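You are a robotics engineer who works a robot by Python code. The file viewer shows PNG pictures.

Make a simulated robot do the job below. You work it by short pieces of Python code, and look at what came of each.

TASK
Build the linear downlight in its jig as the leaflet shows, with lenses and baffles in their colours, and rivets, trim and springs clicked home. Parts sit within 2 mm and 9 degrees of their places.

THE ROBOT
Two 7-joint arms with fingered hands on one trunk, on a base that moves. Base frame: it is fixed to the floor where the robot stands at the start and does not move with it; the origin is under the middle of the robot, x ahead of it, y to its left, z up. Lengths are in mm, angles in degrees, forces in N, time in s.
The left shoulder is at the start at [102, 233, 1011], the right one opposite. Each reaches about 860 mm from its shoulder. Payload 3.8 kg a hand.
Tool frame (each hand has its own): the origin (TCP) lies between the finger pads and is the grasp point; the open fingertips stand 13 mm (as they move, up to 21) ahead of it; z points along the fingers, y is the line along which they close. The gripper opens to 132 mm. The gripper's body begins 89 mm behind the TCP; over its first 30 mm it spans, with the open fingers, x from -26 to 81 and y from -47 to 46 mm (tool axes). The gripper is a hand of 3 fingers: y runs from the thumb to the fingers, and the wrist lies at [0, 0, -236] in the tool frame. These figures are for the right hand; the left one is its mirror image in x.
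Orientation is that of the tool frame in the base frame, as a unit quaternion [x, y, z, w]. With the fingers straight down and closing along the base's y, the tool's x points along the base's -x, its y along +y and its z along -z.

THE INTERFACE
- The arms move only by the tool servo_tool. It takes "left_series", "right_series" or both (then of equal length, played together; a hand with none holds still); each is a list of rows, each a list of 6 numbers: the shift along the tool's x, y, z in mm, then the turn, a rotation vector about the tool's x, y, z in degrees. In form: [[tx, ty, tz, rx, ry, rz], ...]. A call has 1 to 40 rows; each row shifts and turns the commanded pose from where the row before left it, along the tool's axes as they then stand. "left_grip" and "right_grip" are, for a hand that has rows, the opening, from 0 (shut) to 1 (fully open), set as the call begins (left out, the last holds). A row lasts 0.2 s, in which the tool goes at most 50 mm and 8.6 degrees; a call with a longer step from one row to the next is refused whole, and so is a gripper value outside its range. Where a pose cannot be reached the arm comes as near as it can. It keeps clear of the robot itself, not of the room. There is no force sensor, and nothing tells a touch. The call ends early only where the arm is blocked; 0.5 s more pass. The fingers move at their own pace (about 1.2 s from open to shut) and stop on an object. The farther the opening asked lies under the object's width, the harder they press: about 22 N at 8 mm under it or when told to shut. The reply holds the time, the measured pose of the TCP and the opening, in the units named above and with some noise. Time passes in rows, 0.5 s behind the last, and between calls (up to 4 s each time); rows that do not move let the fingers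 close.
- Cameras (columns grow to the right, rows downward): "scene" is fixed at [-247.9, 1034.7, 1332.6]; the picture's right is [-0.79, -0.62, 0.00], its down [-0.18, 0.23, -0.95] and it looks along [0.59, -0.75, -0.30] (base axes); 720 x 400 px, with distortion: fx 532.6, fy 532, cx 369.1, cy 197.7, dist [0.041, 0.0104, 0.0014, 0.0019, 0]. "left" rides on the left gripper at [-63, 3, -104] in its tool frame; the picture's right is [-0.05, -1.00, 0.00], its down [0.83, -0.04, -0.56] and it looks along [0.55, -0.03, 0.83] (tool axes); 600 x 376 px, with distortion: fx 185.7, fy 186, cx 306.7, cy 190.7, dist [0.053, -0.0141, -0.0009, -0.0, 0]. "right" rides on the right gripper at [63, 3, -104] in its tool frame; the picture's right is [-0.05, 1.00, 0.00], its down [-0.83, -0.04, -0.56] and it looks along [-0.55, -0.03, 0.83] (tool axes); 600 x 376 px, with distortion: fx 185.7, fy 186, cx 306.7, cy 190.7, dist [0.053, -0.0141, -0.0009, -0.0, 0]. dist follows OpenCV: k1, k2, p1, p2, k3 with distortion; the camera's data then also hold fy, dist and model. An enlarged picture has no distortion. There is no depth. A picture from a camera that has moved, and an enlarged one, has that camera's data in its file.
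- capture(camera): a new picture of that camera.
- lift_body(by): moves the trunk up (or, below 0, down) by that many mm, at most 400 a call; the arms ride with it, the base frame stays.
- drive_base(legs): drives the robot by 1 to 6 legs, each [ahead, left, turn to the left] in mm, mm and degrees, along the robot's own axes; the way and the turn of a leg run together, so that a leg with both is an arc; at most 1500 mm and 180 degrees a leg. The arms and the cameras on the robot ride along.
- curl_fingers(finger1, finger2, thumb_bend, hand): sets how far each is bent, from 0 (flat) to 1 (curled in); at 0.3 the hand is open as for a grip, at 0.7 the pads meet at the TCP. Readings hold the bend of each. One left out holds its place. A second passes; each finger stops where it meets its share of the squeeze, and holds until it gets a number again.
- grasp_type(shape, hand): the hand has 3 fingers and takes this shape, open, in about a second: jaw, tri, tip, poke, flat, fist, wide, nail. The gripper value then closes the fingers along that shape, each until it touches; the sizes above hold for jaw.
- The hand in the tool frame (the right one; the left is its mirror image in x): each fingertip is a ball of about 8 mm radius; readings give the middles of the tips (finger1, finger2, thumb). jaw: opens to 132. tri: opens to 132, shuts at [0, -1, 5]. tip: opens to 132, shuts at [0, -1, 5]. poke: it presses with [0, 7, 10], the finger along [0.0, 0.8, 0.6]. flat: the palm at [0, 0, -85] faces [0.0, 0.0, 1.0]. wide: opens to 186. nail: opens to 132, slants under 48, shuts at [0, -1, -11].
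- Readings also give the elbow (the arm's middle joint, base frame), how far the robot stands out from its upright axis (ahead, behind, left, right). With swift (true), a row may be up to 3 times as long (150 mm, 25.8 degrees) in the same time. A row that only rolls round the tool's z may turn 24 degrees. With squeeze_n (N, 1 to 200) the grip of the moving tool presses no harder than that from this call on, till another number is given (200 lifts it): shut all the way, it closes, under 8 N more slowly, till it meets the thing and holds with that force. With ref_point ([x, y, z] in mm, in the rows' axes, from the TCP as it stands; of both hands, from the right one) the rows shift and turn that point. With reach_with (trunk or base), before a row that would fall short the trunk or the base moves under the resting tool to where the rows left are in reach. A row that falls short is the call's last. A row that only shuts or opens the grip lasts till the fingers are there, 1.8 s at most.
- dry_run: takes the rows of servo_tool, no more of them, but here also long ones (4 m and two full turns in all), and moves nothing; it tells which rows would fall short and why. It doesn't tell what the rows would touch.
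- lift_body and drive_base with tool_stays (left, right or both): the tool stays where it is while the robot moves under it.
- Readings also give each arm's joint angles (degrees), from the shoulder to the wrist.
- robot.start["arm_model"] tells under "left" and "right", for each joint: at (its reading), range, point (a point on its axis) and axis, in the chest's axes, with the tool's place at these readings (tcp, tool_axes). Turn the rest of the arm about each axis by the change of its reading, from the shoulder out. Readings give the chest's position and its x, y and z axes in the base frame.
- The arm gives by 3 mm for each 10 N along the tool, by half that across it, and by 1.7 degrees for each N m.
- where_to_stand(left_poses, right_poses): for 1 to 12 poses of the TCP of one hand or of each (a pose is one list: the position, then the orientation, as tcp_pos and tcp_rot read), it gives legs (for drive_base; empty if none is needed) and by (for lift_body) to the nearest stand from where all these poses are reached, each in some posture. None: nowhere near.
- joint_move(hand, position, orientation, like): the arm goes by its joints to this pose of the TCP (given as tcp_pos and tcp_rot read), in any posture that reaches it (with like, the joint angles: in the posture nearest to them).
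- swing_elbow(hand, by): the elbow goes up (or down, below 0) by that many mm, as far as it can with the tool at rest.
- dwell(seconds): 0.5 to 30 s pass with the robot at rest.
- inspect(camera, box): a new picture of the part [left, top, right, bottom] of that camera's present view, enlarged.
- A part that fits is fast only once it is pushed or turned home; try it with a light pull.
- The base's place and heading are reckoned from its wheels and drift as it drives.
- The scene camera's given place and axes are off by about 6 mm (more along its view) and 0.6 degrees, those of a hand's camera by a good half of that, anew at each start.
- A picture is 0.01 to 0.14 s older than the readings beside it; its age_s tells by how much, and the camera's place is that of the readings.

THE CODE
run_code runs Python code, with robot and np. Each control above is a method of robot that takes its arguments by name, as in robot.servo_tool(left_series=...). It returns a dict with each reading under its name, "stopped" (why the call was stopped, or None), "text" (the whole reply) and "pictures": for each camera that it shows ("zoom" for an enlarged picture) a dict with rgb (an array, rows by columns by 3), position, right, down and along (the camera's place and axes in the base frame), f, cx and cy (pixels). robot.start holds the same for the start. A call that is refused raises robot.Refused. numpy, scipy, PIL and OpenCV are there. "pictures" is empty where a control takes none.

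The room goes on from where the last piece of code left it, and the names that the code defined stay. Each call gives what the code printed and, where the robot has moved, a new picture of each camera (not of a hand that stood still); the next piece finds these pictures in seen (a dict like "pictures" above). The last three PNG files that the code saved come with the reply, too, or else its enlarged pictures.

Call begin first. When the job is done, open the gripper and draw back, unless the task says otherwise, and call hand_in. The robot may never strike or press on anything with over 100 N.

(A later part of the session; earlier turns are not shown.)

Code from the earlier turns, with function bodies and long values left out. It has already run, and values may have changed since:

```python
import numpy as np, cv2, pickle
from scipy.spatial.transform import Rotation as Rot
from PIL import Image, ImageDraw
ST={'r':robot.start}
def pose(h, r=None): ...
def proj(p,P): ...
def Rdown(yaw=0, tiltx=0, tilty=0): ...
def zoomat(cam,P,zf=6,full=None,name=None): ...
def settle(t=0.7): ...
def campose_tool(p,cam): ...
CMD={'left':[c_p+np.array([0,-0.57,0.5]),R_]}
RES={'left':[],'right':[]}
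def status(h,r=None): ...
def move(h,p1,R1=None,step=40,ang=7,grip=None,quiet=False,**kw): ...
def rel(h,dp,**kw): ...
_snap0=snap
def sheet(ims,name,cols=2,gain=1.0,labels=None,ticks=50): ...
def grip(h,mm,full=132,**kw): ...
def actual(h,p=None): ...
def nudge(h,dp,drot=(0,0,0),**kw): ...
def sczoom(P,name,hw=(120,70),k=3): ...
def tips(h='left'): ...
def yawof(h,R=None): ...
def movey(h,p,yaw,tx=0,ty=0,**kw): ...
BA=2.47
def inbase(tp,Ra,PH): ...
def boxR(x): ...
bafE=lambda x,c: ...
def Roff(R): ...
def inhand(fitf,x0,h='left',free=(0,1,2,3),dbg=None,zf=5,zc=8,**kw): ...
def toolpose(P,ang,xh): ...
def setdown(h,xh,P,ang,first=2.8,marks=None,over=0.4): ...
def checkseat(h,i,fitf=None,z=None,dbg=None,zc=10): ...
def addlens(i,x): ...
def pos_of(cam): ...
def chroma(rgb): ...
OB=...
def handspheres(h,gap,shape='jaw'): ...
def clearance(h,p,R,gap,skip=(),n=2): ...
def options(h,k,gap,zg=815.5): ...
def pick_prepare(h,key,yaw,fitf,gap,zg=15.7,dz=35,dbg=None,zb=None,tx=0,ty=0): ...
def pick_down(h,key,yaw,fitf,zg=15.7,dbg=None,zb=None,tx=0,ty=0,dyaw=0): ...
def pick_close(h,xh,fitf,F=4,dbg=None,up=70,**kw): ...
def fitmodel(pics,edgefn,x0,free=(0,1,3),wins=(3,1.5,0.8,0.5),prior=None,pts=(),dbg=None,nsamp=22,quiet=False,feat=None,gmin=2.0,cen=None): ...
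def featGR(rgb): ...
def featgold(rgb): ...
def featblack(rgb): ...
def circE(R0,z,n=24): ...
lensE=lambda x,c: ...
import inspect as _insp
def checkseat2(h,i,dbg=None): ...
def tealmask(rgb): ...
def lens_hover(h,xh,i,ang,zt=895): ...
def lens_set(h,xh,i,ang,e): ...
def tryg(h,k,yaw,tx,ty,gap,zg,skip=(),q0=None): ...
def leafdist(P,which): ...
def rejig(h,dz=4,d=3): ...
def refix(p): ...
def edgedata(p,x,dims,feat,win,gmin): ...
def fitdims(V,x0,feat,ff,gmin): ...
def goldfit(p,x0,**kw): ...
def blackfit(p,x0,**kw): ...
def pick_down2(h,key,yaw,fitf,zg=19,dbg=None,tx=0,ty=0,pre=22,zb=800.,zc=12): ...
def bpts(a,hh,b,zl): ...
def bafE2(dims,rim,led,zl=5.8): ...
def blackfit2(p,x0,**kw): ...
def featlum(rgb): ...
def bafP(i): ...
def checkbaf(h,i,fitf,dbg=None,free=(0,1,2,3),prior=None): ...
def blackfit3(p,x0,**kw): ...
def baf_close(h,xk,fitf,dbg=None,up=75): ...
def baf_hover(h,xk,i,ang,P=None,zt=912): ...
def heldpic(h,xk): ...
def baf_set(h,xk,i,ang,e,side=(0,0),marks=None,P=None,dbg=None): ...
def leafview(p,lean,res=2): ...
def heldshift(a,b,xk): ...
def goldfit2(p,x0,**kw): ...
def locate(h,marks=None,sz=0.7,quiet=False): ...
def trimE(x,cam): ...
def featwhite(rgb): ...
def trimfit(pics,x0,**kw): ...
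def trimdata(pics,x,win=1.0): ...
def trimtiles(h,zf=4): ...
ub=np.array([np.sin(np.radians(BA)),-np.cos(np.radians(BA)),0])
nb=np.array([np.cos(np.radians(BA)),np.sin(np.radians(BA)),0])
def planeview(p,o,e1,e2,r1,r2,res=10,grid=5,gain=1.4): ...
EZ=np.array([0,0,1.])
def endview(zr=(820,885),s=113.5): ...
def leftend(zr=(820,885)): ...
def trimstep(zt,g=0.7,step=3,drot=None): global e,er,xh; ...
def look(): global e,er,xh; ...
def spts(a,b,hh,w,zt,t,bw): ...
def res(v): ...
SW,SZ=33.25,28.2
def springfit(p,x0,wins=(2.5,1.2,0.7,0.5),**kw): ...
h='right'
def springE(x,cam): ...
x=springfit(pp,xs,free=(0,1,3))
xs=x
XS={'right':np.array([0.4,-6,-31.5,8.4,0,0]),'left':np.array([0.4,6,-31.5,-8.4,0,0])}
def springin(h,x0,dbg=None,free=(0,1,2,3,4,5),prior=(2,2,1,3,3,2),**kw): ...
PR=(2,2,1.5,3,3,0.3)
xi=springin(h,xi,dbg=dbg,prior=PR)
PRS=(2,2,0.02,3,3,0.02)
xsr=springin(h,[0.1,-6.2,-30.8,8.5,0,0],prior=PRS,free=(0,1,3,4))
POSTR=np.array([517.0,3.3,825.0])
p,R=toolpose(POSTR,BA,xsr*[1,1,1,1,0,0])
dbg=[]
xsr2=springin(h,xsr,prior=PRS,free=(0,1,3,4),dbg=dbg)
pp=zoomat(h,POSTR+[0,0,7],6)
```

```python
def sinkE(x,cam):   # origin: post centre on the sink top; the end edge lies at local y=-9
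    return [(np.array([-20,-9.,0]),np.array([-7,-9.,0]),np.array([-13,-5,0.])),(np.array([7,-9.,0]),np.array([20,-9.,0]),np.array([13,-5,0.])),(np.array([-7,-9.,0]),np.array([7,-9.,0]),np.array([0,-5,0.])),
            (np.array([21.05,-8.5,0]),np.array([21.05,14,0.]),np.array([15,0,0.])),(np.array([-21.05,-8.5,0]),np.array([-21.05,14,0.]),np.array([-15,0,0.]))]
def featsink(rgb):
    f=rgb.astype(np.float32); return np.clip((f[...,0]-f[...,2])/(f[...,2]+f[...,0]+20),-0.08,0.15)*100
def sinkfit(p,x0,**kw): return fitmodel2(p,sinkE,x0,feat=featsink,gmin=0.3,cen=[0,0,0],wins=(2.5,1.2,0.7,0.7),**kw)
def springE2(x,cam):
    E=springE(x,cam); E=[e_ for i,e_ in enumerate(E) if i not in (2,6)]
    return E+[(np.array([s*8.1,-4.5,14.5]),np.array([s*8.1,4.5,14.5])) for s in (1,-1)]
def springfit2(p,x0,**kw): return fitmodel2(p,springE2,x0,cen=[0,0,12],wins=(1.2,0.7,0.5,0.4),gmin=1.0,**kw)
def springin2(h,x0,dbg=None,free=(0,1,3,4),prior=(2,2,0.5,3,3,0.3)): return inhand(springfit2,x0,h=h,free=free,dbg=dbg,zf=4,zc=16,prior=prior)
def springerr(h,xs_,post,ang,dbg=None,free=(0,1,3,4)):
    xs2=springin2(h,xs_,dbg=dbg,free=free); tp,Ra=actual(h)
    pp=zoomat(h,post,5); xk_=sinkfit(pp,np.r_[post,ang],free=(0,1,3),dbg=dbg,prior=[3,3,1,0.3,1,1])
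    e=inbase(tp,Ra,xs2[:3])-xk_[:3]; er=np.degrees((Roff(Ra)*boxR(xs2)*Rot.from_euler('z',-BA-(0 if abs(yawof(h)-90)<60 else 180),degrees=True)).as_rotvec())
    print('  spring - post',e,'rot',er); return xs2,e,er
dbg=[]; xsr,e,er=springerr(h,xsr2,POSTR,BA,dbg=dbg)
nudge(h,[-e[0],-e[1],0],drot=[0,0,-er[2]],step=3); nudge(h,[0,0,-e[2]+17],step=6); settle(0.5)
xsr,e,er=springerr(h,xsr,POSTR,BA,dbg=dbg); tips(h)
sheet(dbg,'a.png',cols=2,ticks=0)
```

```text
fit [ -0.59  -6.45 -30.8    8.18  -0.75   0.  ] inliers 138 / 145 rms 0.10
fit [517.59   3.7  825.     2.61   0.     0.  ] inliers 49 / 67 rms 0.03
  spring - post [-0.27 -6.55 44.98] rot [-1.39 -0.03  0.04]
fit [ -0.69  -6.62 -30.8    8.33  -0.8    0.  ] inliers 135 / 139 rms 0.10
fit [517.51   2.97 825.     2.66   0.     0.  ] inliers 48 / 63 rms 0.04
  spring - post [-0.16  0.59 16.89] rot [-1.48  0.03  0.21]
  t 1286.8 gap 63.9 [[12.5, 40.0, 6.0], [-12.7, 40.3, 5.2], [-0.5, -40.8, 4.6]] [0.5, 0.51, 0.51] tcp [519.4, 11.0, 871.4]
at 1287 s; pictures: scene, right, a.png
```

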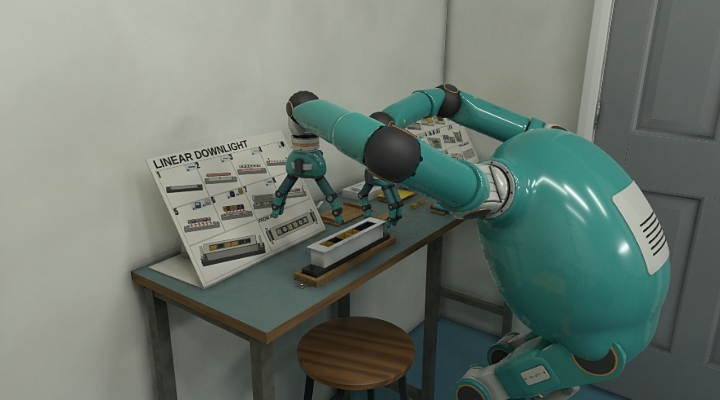

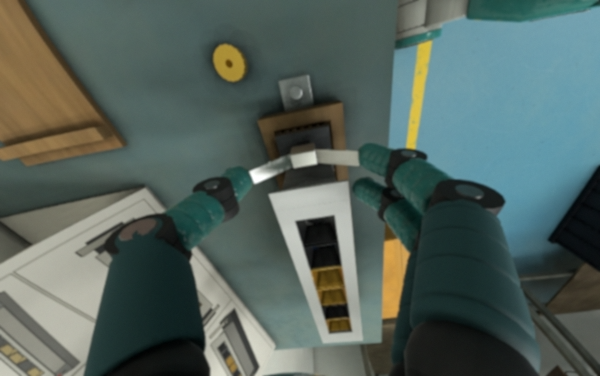

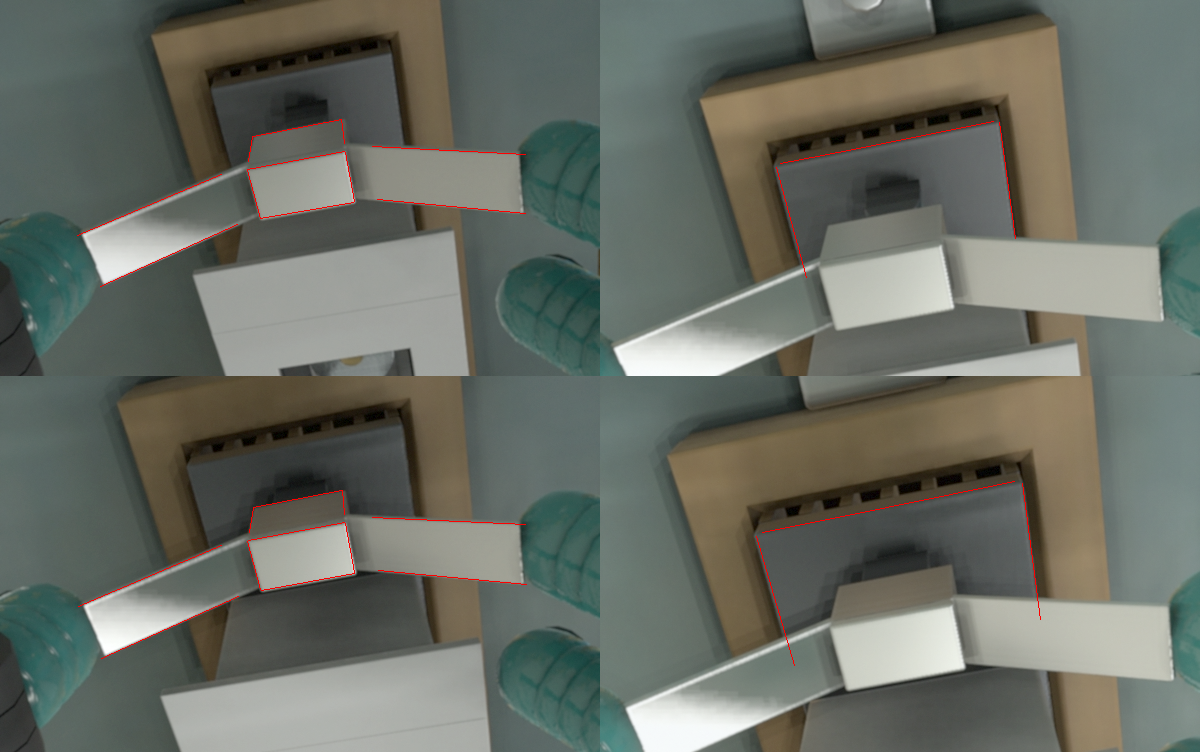

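```python
def springset(h,xs_,e,post,ang,levels,dbg=None,g=0.6):
    x0=xs_.copy()
    for zt in levels:
        nudge(h,[-g*e[0],-g*e[1],-e[2]+zt],step=1.2); settle(0.5)
        d_=[]; xs_,e,er=springerr(h,xs_,post,ang,dbg=d_)
        if dbg is not None: dbg.append(d_[0])
        if np.abs(xs_[:2]-x0[:2]).max()>1.3 or abs(xs_[4]-x0[4])>4: print('moved in hand'); return xs_,e,False
    return xs_,e,True
dbg=[]; xsr,e,ok=springset(h,xsr,e,POSTR,BA,(14.5,11.5,8.5,5),dbg=dbg); tips(h); print(ok)
sheet(dbg,'a.png',cols=2,ticks=0)
```

```text
fit [ -0.02  -6.48 -30.8    8.11  -1.1    0.  ] inliers 125 / 138 rms 0.09
fit [517.07   3.4  825.     2.68   0.     0.  ] inliers 47 / 61 rms 0.03
  spring - post [ 1.29 -0.21 14.72] rot [-1.66  0.05  0.05]
fit [  0.01  -7.37 -30.8    8.35  -2.95   0.  ] inliers 121 / 131 rms 0.09
fit [517.49   3.2  825.     2.65   0.     0.  ] inliers 45 / 58 rms 0.04
  spring - post [ 0.   -0.89 11.46] rot [-3.63 -0.18  0.26]
fit [  0.27  -8.53 -30.8    8.35  -5.6    0.  ] inliers 117 / 125 rms 0.09
fit [517.44   3.24 825.     2.66   0.     0.  ] inliers 45 / 57 rms 0.03
  spring - post [ 0.04 -1.28  8.3 ] rot [-6.24 -0.22  0.26]
moved in hand
  t 1291.4 gap 64.3 [[12.9, 40.5, 3.6], [-12.7, 40.3, 5.2], [-0.5, -41.5, 4.7]] [0.51, 0.51, 0.51] tcp [517.2, 12.0, 862.3]
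False
at 1291 s; pictures: scene, right, a.png
```

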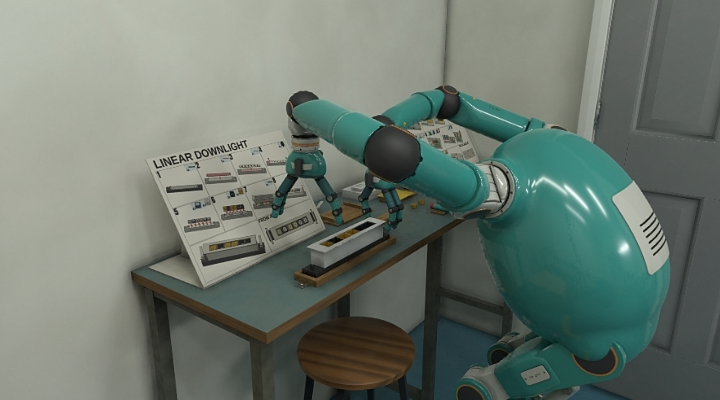

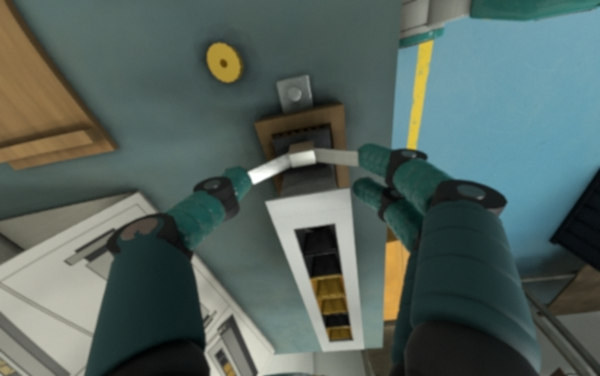

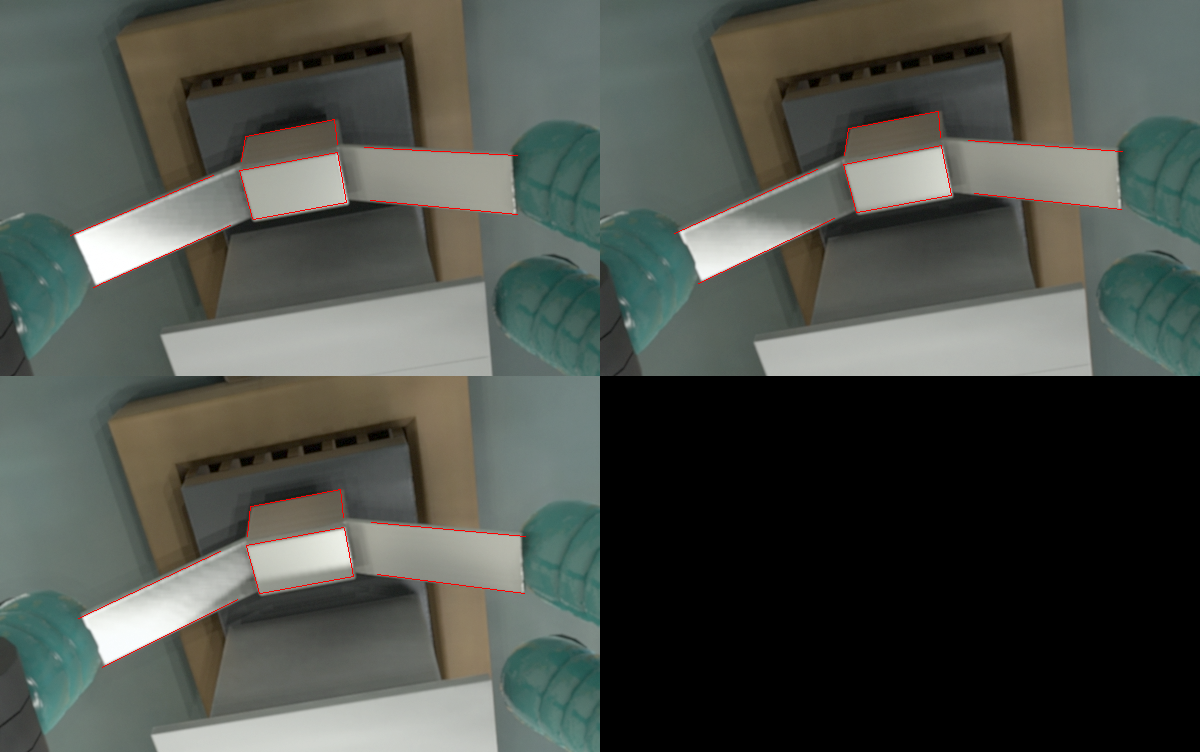

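```python
dbg=[]
nudge(h,[0.0,-2.0,0],step=1); settle(0.5); d_=[]; xsr,e,er=springerr(h,xsr,POSTR,BA,dbg=d_); dbg.append(d_[0])
for dz in (-3,-3,-2):
    nudge(h,[0,0,dz],step=1); settle(0.5); d_=[]; xsr,e,er=springerr(h,xsr,POSTR,BA,dbg=d_); dbg.append(d_[0]); tips(h)
    if abs(er[0])>7: break
sheet(dbg,'a.png',cols=2,ticks=0)
```

```text
fit [ -0.08  -6.65 -30.8    8.45  -1.54   0.  ] inliers 125 / 133 rms 0.09
fit [517.28   3.11 825.     2.61   0.     0.  ] inliers 43 / 54 rms 0.03
  spring - post [ 0.   -1.21  8.22] rot [-2.2  -0.06  0.3 ]
fit [ -0.33  -5.55 -30.8    8.1    1.31   0.  ] inliers 127 / 141 rms 0.09
fit [517.02   3.66 825.     2.62   0.     0.  ] inliers 41 / 50 rms 0.03
  spring - post [ 0.21 -1.21  5.15] rot [ 0.71  0.02 -0.08]
  t 1294.0 gap 64.6 [[12.9, 40.5, 3.6], [-12.7, 40.3, 5.2], [0.2, -40.6, 4.6]] [0.51, 0.51, 0.52] tcp [518.3, 6.5, 859.2]
fit [ -0.1   -5.72 -30.8    8.6    0.45   0.  ] inliers 121 / 137 rms 0.08
fit [517.13   3.35 825.     2.65   0.     0.  ] inliers 41 / 50 rms 0.04
  spring - post [ 0.16 -0.83  2.32] rot [-0.26  0.09  0.51]
  t 1295.3 gap 63.9 [[12.9, 40.5, 3.6], [-12.7, 40.3, 5.2], [-0.7, -40.5, 4.4]] [0.51, 0.51, 0.51] tcp [517.5, 8.1, 856.8]
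fit [  0.27  -5.11 -30.8    7.99  -1.02   0.  ] inliers 97 / 113 rms 0.09
fit [517.14   3.51 825.     2.6    0.     0.  ] inliers 41 / 50 rms 0.03
  spring - post [ 0.64 -0.27  0.23] rot [-1.69  0.02 -0.17]
  t 1296.7 gap 63.3 [[11.6, 40.8, 5.0], [-12.7, 40.3, 5.2], [-0.1, -40.5, 4.4]] [0.51, 0.51, 0.51] tcp [516.8, 8.9, 854.0]
at 1297 s; pictures: scene, right, a.png
```

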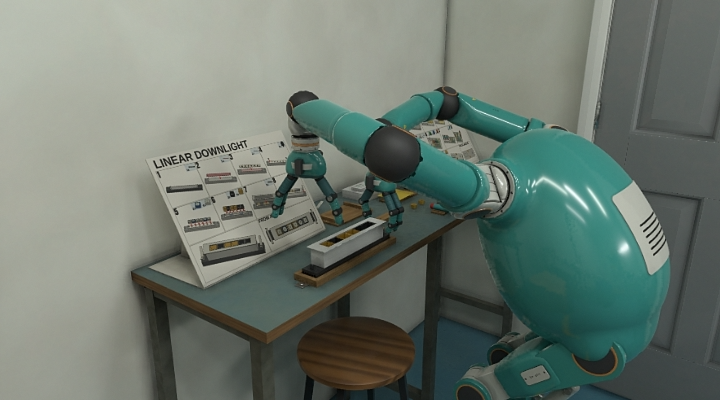

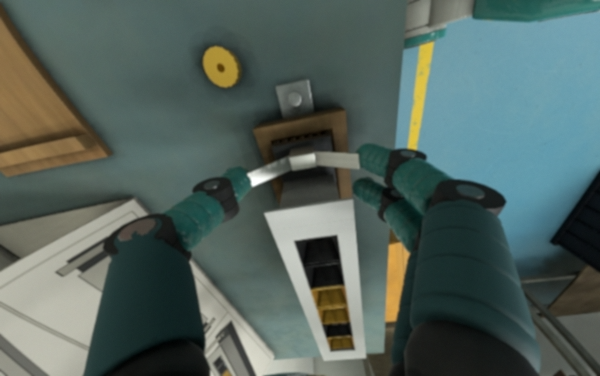

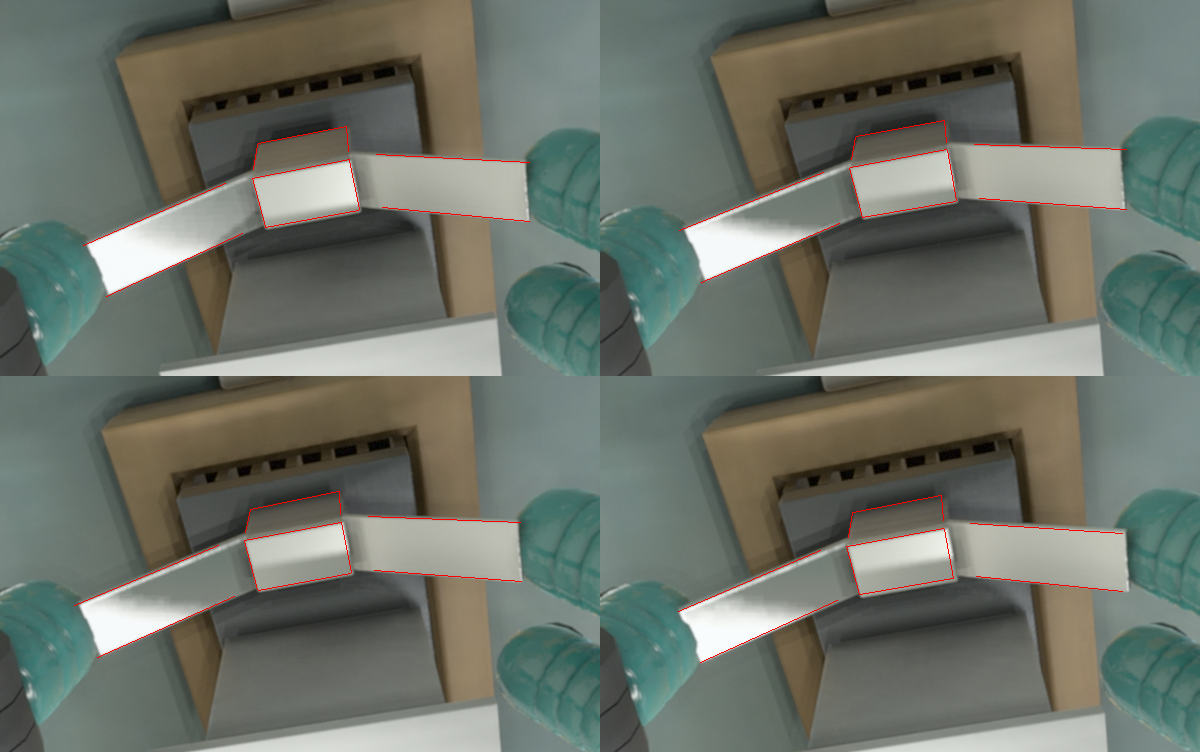

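```python
grip(h,79,squeeze_n=200); settle(0.7); rel(h,[0,0,20],step=6,quiet=True); settle(0.5)
def springcheck(h,post,ang,dbg=None):
    pp=zoomat(h,post+[0,0,10],3.3); xk_=sinkfit(pp,np.r_[post,ang],free=(0,1,2,3),dbg=None,prior=[3,3,1,0.3,1,1])
    x=springfit(pp,np.r_[xk_[:3],ang],free=(0,1,2,3,4,5),dbg=dbg,prior=[2,2,2,3,2,0.5],wins=(1.5,0.8,0.5,0.5)); print('spring - post',x[:3]-xk_[:3],'yaw %.2f'%(x[3]-xk_[3]),'tilt',x[4:]); return x,xk_
dbg=[]; x,xk_=springcheck(h,POSTR,BA,dbg=dbg); sheet(dbg,'a.png',cols=1,ticks=0)
sczoom(POSTR+[0,0,20],'b.png');
```

```text
gap 77.0 [[12.0, 47.9, 5.0], [-12.2, 47.2, 5.5], [-0.1, -48.1, 4.5]] [0.46, 0.46, 0.47]
fit [517.44   3.3  826.73   2.55   0.     0.  ] inliers 48 / 48 rms 0.04
fit [517.02   2.08 829.64   3.99  -0.4    2.37] inliers 120 / 138 rms 0.08
spring - post [-0.42 -1.22  2.91] yaw 1.44 tilt [-0.4   2.37]
at 1300 s; pictures: scene, right, a.png, b.png
```

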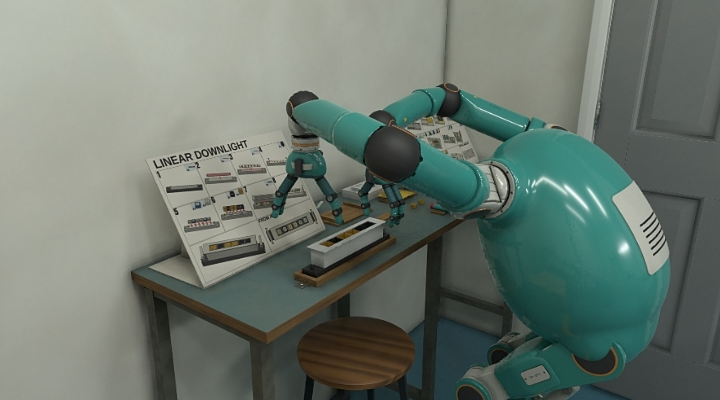

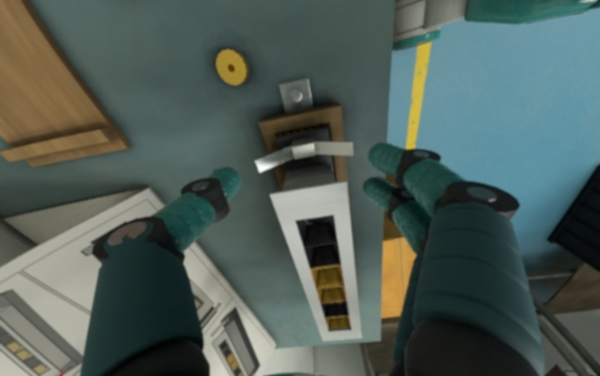

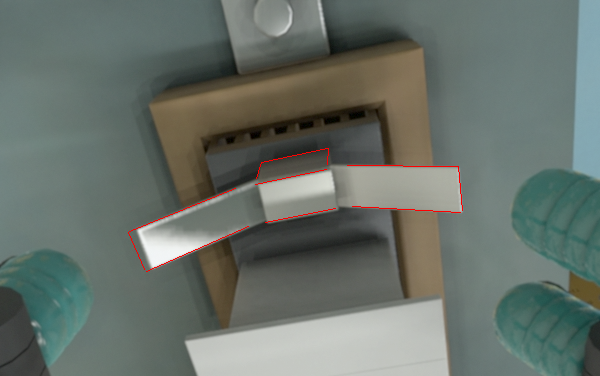

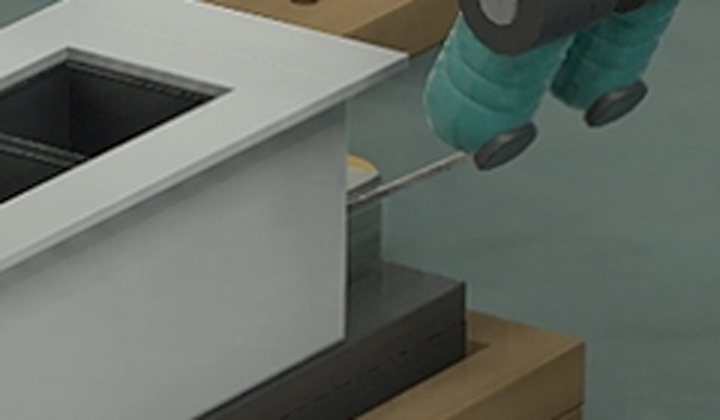

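```python
scA=zoomat('scene',POSTR+[0,0,20],6)
rel(h,[0,0,15],step=10,quiet=True); grip(h,70); settle(0.5); tips(h)
thH=np.array([43.7,0,-12.5]); R=Rdown(92.5); top=np.array([517.3,3.2,839.7])
p0=top-Roff(R).apply(thH); print(p0,clearance(h,p0+[0,0,-3],R,70,skip=('S1','postR'),n=3))
r=move(h,p0+[0,0,32],R,step=15); assert not r['stopped']
r=move(h,p0+[0,0,6],R,step=8); settle(0.5); rejig(h,dz=3,d=-2)
pp=zoomat(h,top,3); Image.fromarray((255*(pp['rgb']/255.)**(1/1.4)).astype(np.uint8)).resize((1200,752),Image.BICUBIC).save('a.png')
sczoom(POSTR+[0,0,20],'b.png');
```

```text
gap 69.0 [[11.9, 42.7, 4.5], [-11.6, 41.7, 5.2], [-0.4, -43.9, 4.2]] [0.49, 0.49, 0.49]
  t 1301.9 gap 69.4 [[11.9, 42.7, 4.5], [-11.6, 41.7, 5.2], [-0.4, -43.9, 4.2]] [0.49, 0.49, 0.49] tcp [517.0, 9.6, 890.3]
[473.64   1.29 852.2 ] [(5.8, 'trimflange'), (8.0, 'sink'), (11.5, 'trimbody')]
right cmd [473.64   1.29 884.2 ] rpy [ 0.   0.  92.5] err [-0.24  1.21 -1.6 ] [-0.41  0.07  0.09] gap 69.4 q [151.7, 11.7, -83.8, 84.9, -62.9, 81.2, 99.9]
right cmd [473.64   1.29 858.2 ] rpy [ 0.   0.  92.5] err [-1.34 -1.49 -1.9 ] [-0.57  0.23 -0.07] gap 69.4 q [150.3, 11.0, -86.5, 86.4, -64.0, 77.9, 100.6]
right frame fit [-0.72 -0.16 -1.17 -0.48  0.14 -0.07] n 5 chi 0.5807752708387589
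at 1309 s; pictures: scene, right, a.png, b.png
```

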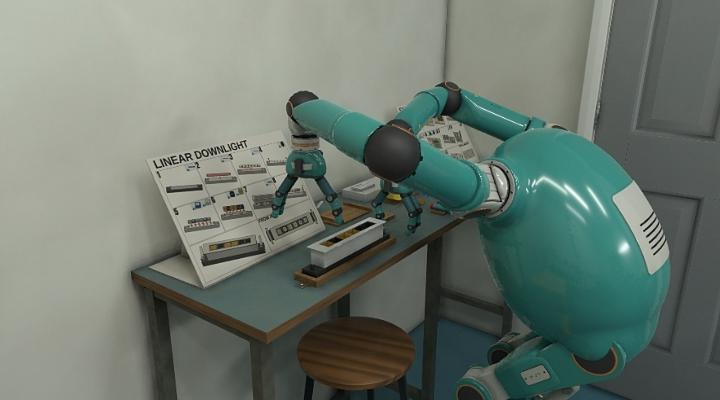

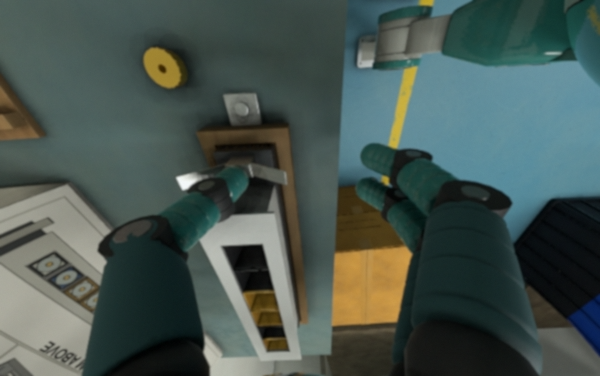

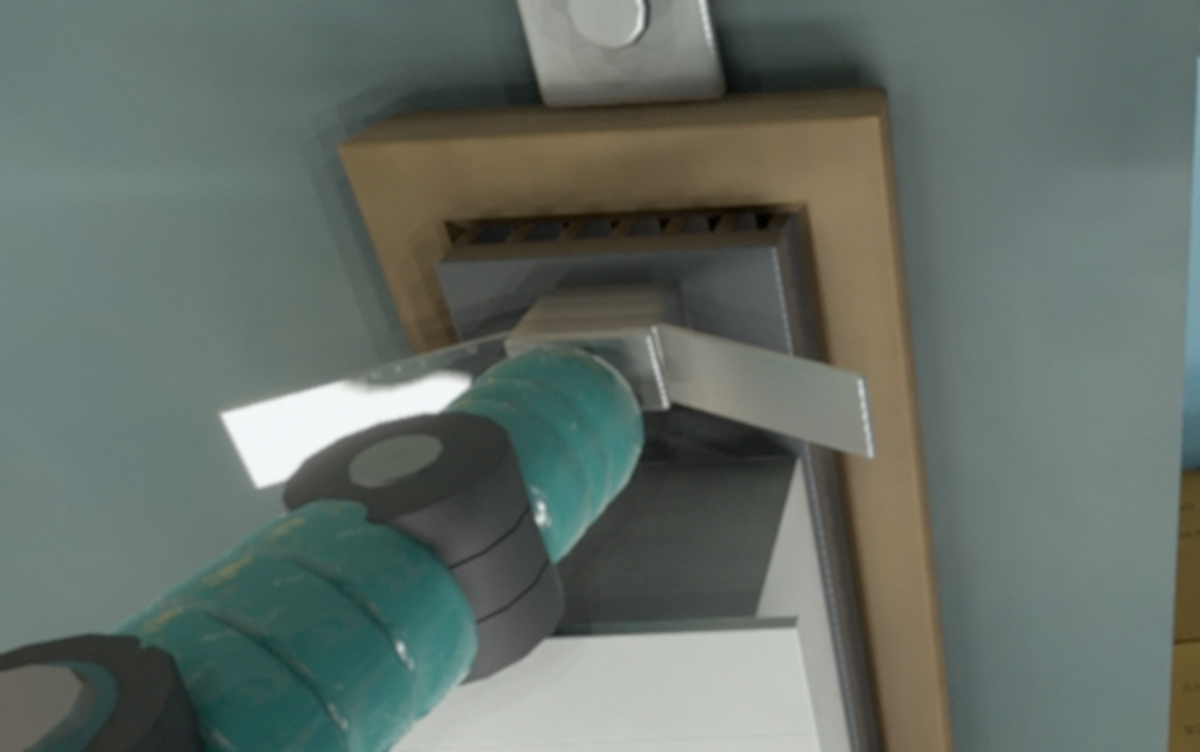

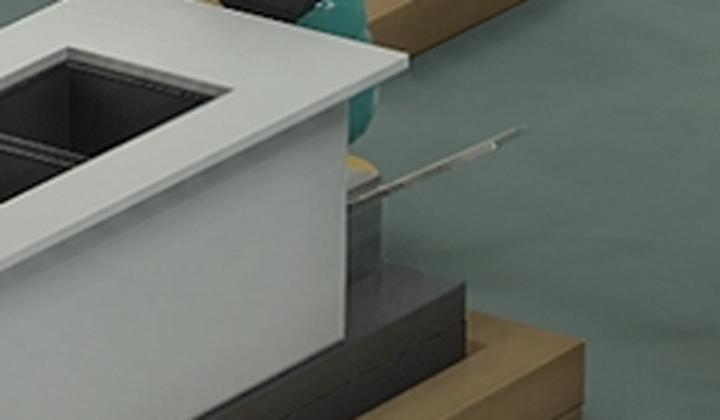

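```python
def press2(h,p0,R,steps=(0,2.5,5,7,9),Fmax=20,look=None):
    for d in steps:
        r=move(h,p0+[0,0,-d],R,step=1.2,quiet=True); settle(0.5)
        p2,Ra=campose_tool(_snap0(h),h); e=(p2+pose(h)[0])/2-CMD[h][0]; F=e[2]/0.3
        print(d,'give',np.round(e,1),'F~',round(F,1),ST['r'][h+'_fingertips'],'rot',np.degrees((Ra*R.inv()).as_rotvec()))
        RES[h]=RES[h][:-1]
        if look: look()
        if r['stopped'] or F>Fmax: break
    settle(0.5); move(h,p0+[0,0,12],R,step=4,quiet=True); settle(0.5)
    if look: look()
ims=[]
def lookR():
    b=zoomat('scene',POSTR+[0,0,20],6); u,v=proj(b,POSTR+[0,0,20])[0].astype(int)
    ims.append((255*(cv2.resize(b['rgb'][v-40:v+45,u-30:u+70],None,fx=4,fy=4,interpolation=cv2.INTER_CUBIC)/255.)**(1/1.4)).astype(np.uint8))
lookR(); press2(h,p0,R,look=lookR); sheet(ims,'a.png',cols=3,ticks=20)
```

```text
0 give [-0.5  0.2  2.5] F~ 8.3 [[11.9, 42.7, 4.5], [-11.6, 41.7, 5.2], [-0.4, -43.9, 4.2]] rot [ 0.29 -0.52 -0.17]
2.5 give [-0.4  0.3  3.9] F~ 12.9 [[11.9, 42.7, 4.5], [-11.6, 41.7, 5.2], [-0.4, -43.9, 4.2]] rot [ 0.36 -0.96 -0.14]
5 give [-0.2  0.3  5.7] F~ 19.0 [[11.9, 42.7, 4.5], [-11.6, 41.7, 5.2], [-0.4, -43.9, 4.2]] rot [ 0.47 -1.22 -0.03]
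7 give [ 0.2 -0.1  7.7] F~ 25.8 [[11.9, 42.7, 4.5], [-11.6, 41.7, 5.2], [-0.4, -43.9, 4.2]] rot [ 0.5  -1.56 -0.26]
at 1316 s; pictures: scene, right, a.png
```

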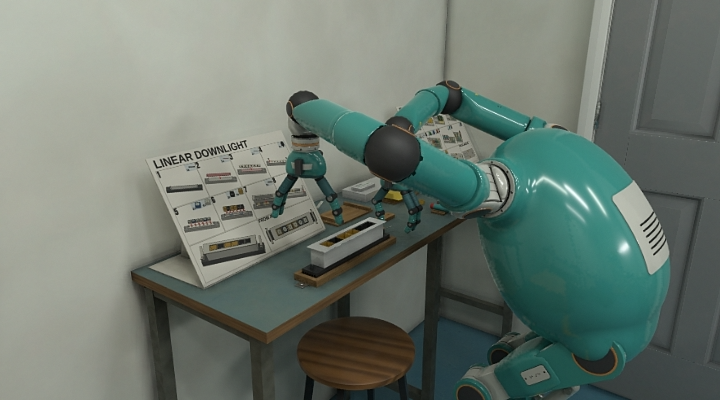

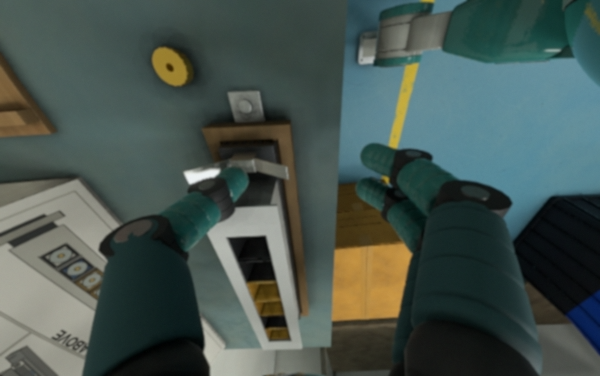

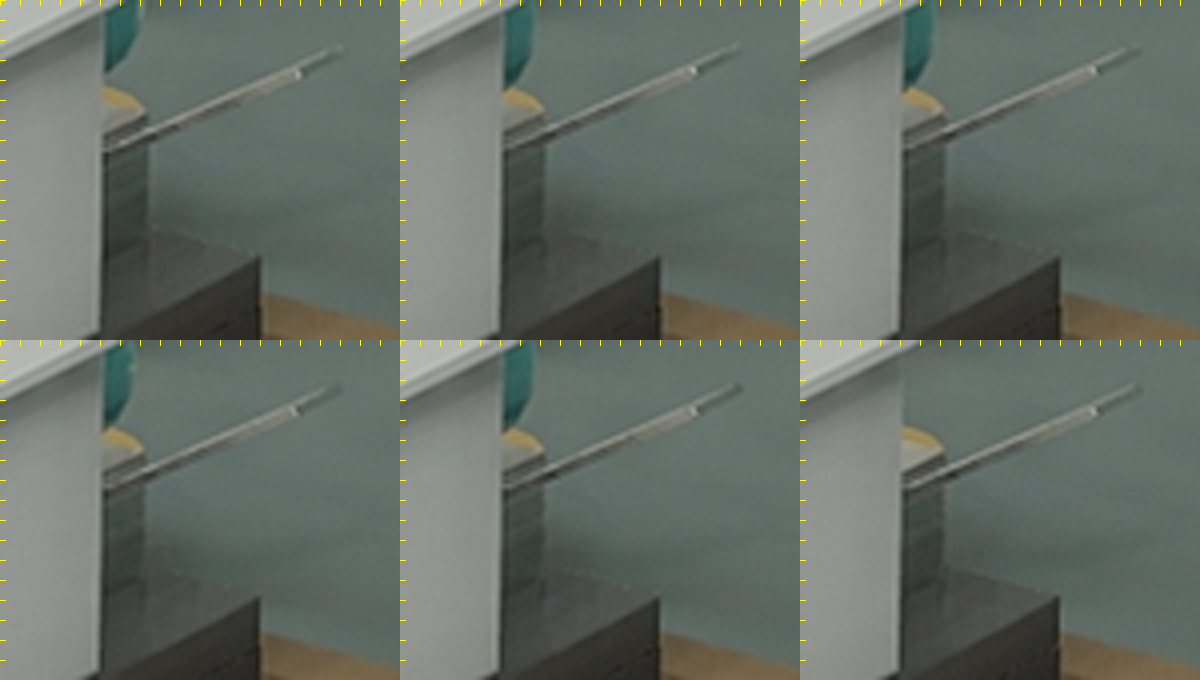

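```python
def pulltest(h,post,ang,look):
    rel(h,[0,0,22],step=10,quiet=True); grip(h,78,squeeze_n=200)
    p,R=toolpose(post,ang,XS[h]*[1,1,0,1,1,1]+[0,0,-30.5,0,0,0])
    r=move(h,p+[0,0,32],R,step=15,quiet=True); assert not r['stopped']
    r=move(h,p+[0,0,14],R,step=8,quiet=True); settle(0.5)
    dbg=[]; x,xk_=springcheck(h,post,ang,dbg=dbg); Image.fromarray(dbg[0]).save('c.png')
    r=move(h,p,R,step=5,quiet=True); settle(0.5)
    grip(h,64,squeeze_n=3); settle(0.7); tips(h); look()
    rel(h,[0,0,2.5],step=1,quiet=True); settle(0.5); tips(h); look()
    rel(h,[0,0,-2.5],step=1.3,quiet=True); grip(h,79,squeeze_n=200); settle(0.5); rel(h,[0,0,35],step=8,quiet=True); settle(0.5); look()
def lookR():
    b=zoomat('scene',POSTR+[0,0,20],6); u,v=proj(b,POSTR+[0,0,20])[0].astype(int)
    ims.append((255*(cv2.resize(b['rgb'][v-50:v+45,u-30:u+80],None,fx=4,fy=4,interpolation=cv2.INTER_CUBIC)/255.)**(1/1.4)).astype(np.uint8))
ims=[]; pulltest(h,np.array([517.2,3.2,825.2]),BA,lookR); sheet(ims,'a.png',cols=3,ticks=20)
```

```text
gap 76.6 [[11.7, 45.4, 5.0], [-11.5, 46.8, 4.9], [0.2, -48.4, 3.5]] [0.47, 0.47, 0.47]
fit [517.16   2.4  826.01   2.65   0.     0.  ] inliers 50 / 50 rms 0.03
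fit [517.12   1.48 828.59   4.13  -0.52   2.21] inliers 121 / 139 rms 0.08
spring - post [-0.04 -0.93  2.58] yaw 1.48 tilt [-0.52  2.21]
gap 64.0 [[11.8, 39.5, 5.2], [-12.4, 39.9, 5.2], [0.5, -40.8, 4.6]] [0.5, 0.5, 0.51]
  t 1323.8 gap 64.6 [[11.8, 39.5, 5.2], [-12.4, 39.9, 5.2], [0.5, -40.8, 4.6]] [0.5, 0.5, 0.5] tcp [518.6, 10.3, 855.3]
  t 1325.1 gap 64.6 [[11.8, 39.5, 5.2], [-12.4, 39.9, 5.2], [0.5, -40.8, 4.6]] [0.5, 0.5, 0.5] tcp [518.3, 9.6, 855.9]
gap 78.6 [[12.2, 47.0, 5.4], [-12.5, 46.9, 5.1], [-0.3, -49.2, 4.2]] [0.46, 0.46, 0.46]
at 1329 s; pictures: scene, right, c.png, a.png
```

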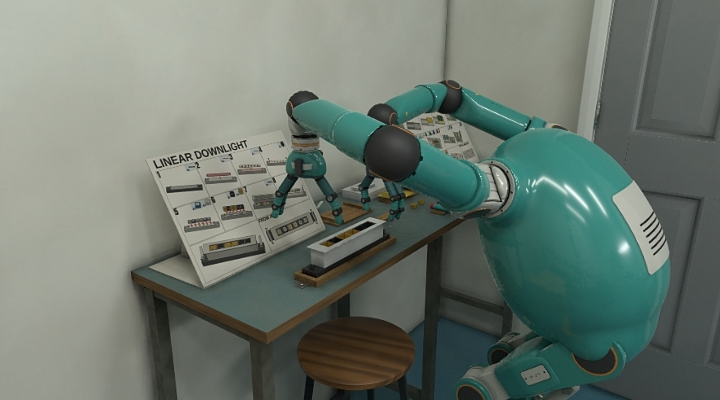

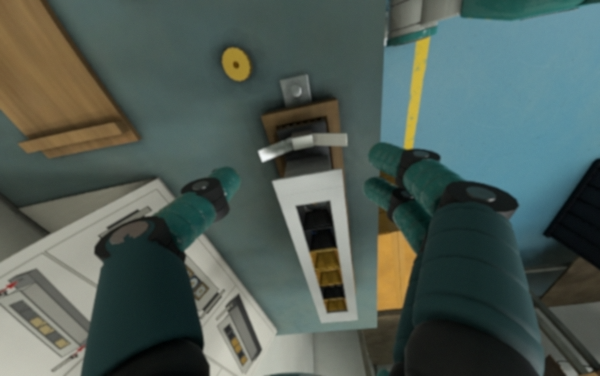

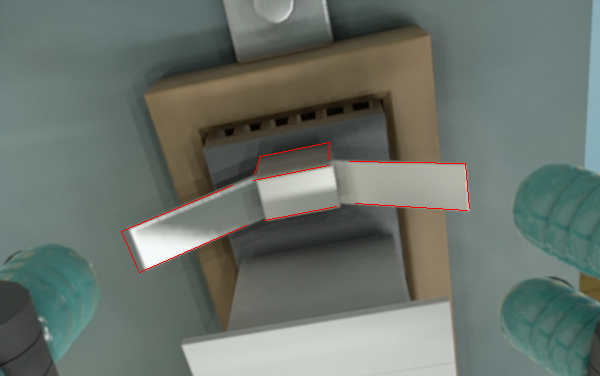

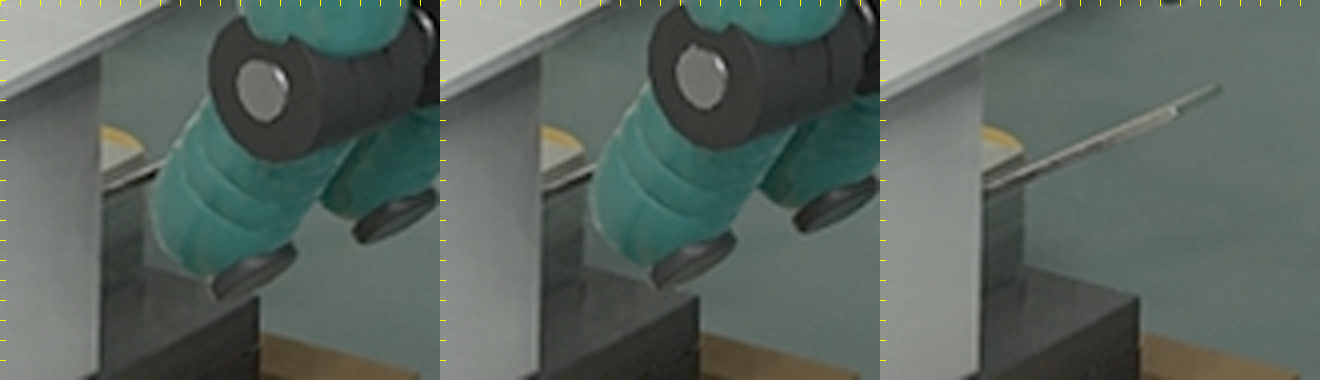

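```python
OB.pop('S1')
r=rel('right',[0,-20,30],step=15,quiet=True); r=move('right',[560,-420,940],Rdown(90),step=40,quiet=True); assert not r['stopped']
h='left'; grip(h,77,squeeze_n=200)
xs=np.array([813.7,-57.7,800,91.5,0,0]); p,R=toolpose(xs[:3],xs[3],XS[h]); print(p,clearance(h,p,R,77,skip=('S2',),n=4))
r=movey(h,[580,150,945],60,step=30,quiet=True); assert not r['stopped']
r=movey(h,[640,-20,940],150,step=30,quiet=True); assert not r['stopped']
r=move(h,[760,-70,915],Rdown(182),step=25); assert not r['stopped']; settle(0.5)
dbg=[]; pp=zoomat(h,xs[:3]+[0,0,14],4); x=springfit(pp,xs,free=(0,1,3),dbg=dbg); sheet(dbg,'a.png',cols=1,ticks=0)
```

```text
gap 77.1 [[-11.6, 44.7, 4.7], [12.1, 46.0, 4.8], [-0.3, -50.4, 3.9]] [0.48, 0.48, 0.46]
[819.68 -57.06 831.5 ] [(14.1, 'wall'), (29.0, 'rack'), (46.3, 'rail'), (52.7, 'leaf1')]
left cmd [760. -70. 915.] rpy [   0.    0. -178.] err [-2.  -2.  -1.6] [ 0.23 -0.11 -0.28] gap 76.6 q [127.3, 52.5, -69.9, 74.2, -82.0, 102.9, 143.5]
fit [816.19 -56.16 800.    88.78   0.     0.  ] inliers 60 / 92 rms 0.13
at 1344 s; pictures: scene, right, left, a.png
```

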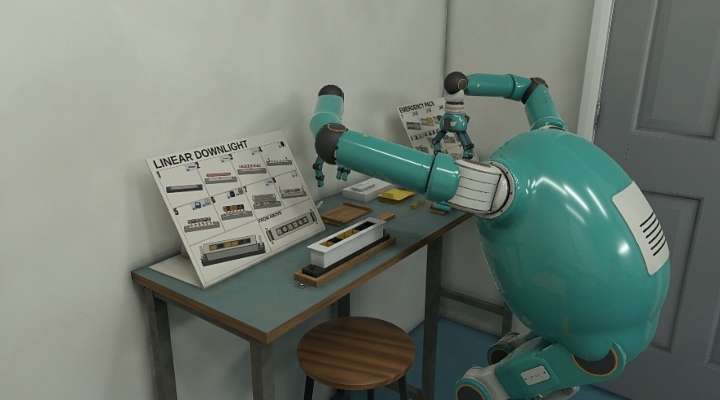

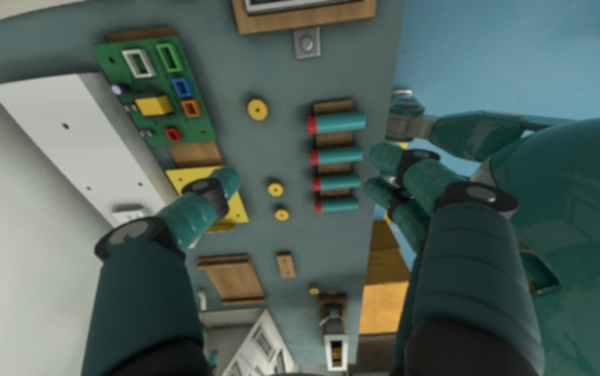

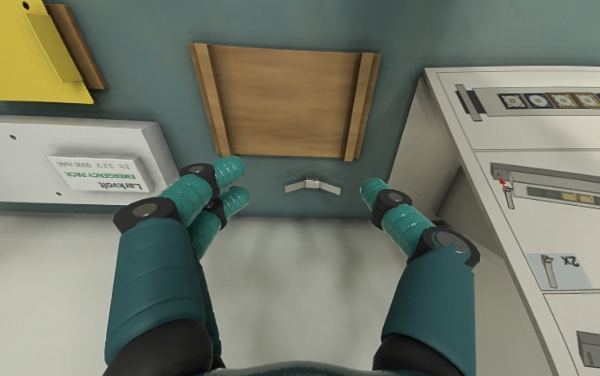

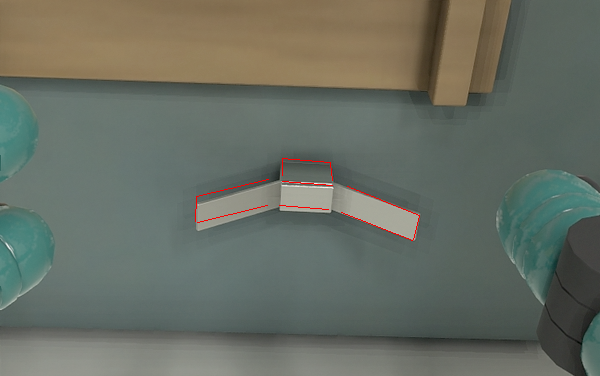

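```python
r=move(h,[812,-58,872],Rdown(190),step=15); assert not r['stopped']; settle(0.5); rejig(h,d=-3)
dbg=[]; pp=zoomat(h,xs[:3]+[0,0,14],3.5)
best=None
for dx in (-1.5,0,1.5):
    x=springfit(pp,[815.5+dx,-57.5,800,91.5],free=(0,1,3))
x=springfit(pp,[815.5,-57.5,800,91.5],free=(0,1,3),dbg=dbg); x2=springfit(pp,x,free=(0,1,2,3),dbg=dbg); sheet(dbg,'a.png',cols=2,ticks=0)
```

```text
left cmd [812. -58. 872.] rpy [   0.    0. -170.] err [-1.6 -1.6  0.1] [-0.06 -0.58 -0.24] gap 76.6 q [124.8, 47.0, -72.3, 59.3, -86.2, 98.6, 140.5]
left frame fit [-1.5  -1.16 -0.04  0.01 -0.63 -0.3 ] n 5 chi 0.8674921050854089
fit [814.62 -57.63 800.    91.62   0.     0.  ] inliers 111 / 147 rms 0.13
fit [814.61 -57.64 800.    91.66   0.     0.  ] inliers 110 / 150 rms 0.13
fit [814.61 -57.62 800.    91.65   0.     0.  ] inliers 109 / 149 rms 0.13
fit [814.61 -57.64 800.    91.66   0.     0.  ] inliers 110 / 150 rms 0.13
fit [812.33 -58.12 805.34  91.54   0.     0.  ] inliers 128 / 137 rms 0.10
at 1350 s; pictures: scene, left, a.png
```

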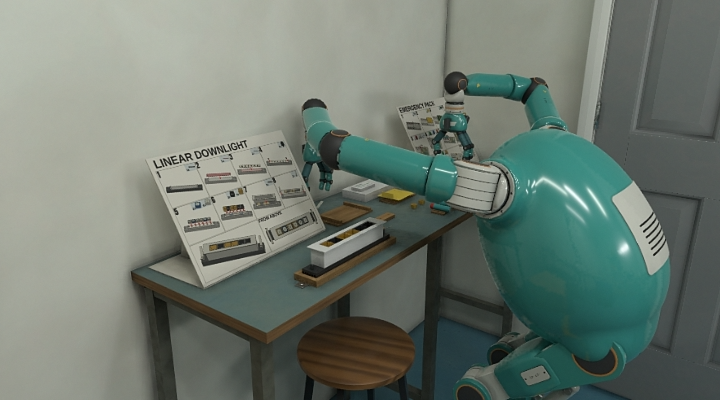

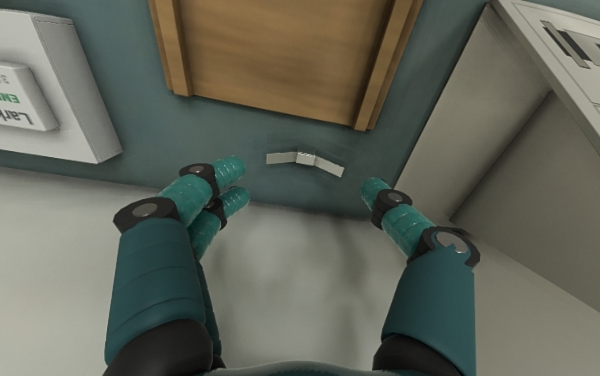

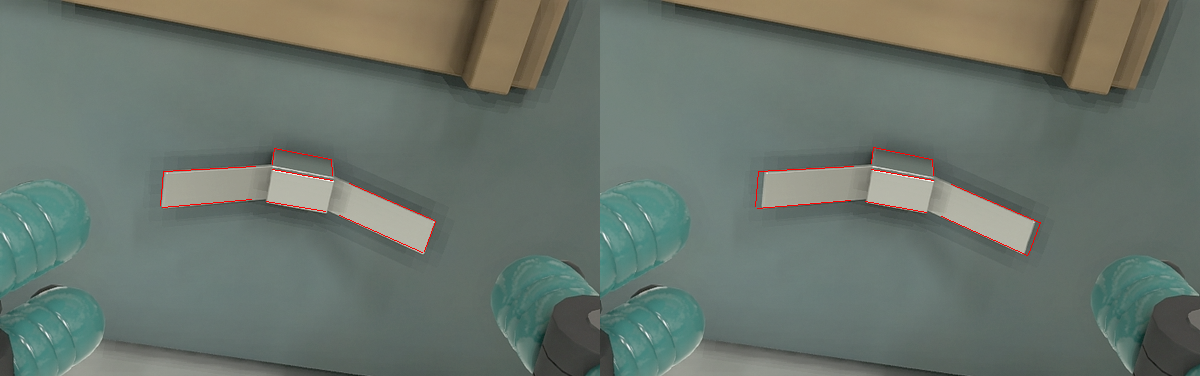

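```python
src=_insp.getsource(springE).replace('b=4.55','b=4.75'); exec(src)
x=springfit(pp,[814.6,-57.6,800,91.6],free=(0,1,3)); x2=springfit(pp,x,free=(0,1,2,3)); xs=x
XS['left']=np.array([0.4,6,-31.0,-8.4,0,0])
p,R=toolpose(xs[:3],xs[3],XS[h]); r=move(h,p+[0,0,30],R,step=8,quiet=True); r=move(h,p+[0,0,12],R,step=8,quiet=True); r=move(h,p,R,step=4); settle(0.5)
dbg=[]; xi=springin(h,XS[h],dbg=dbg,free=(0,1,3)); xi2=springin(h,xi,dbg=dbg,free=(0,1,2,3)); sheet(dbg,'a.png',cols=2,ticks=0); tips(h); status(h)
```

```text
fit [814.67 -57.6  800.    91.52   0.     0.  ] inliers 126 / 149 rms 0.10
fit [814.88 -57.62 799.52  91.56   0.     0.  ] inliers 128 / 149 rms 0.09
left cmd [820.65 -56.96 831.  ] rpy [   0.      0.   -170.08] err [ 0.25 -1.04 -1.8 ] [ 0.23  0.02 -0.28] gap 76.6 q [121.7, 44.8, -73.3, 55.9, -87.6, 95.4, 138.2]
fit [  1.05   6.15 -31.    -8.25   0.     0.  ] inliers 127 / 142 rms 0.10
fit [  1.04   6.14 -31.03  -8.26   0.     0.  ] inliers 128 / 142 rms 0.10
  t 1353.3 gap 76.6 [[-11.2, 45.9, 5.0], [11.8, 45.8, 4.6], [0.0, -48.7, 4.1]] [0.47, 0.47, 0.47] tcp [820.9, -57.9, 829.0]
left cmd [820.65 -56.96 831.  ] rpy [   0.      0.   -170.08] err [ 0.19 -0.77 -1.3 ] [ 0.16  0.08 -0.25] gap 76.6 q [121.6, 44.8, -73.3, 55.9, -87.6, 95.4, 138.2]
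at 1353 s; pictures: scene, left, a.png
```

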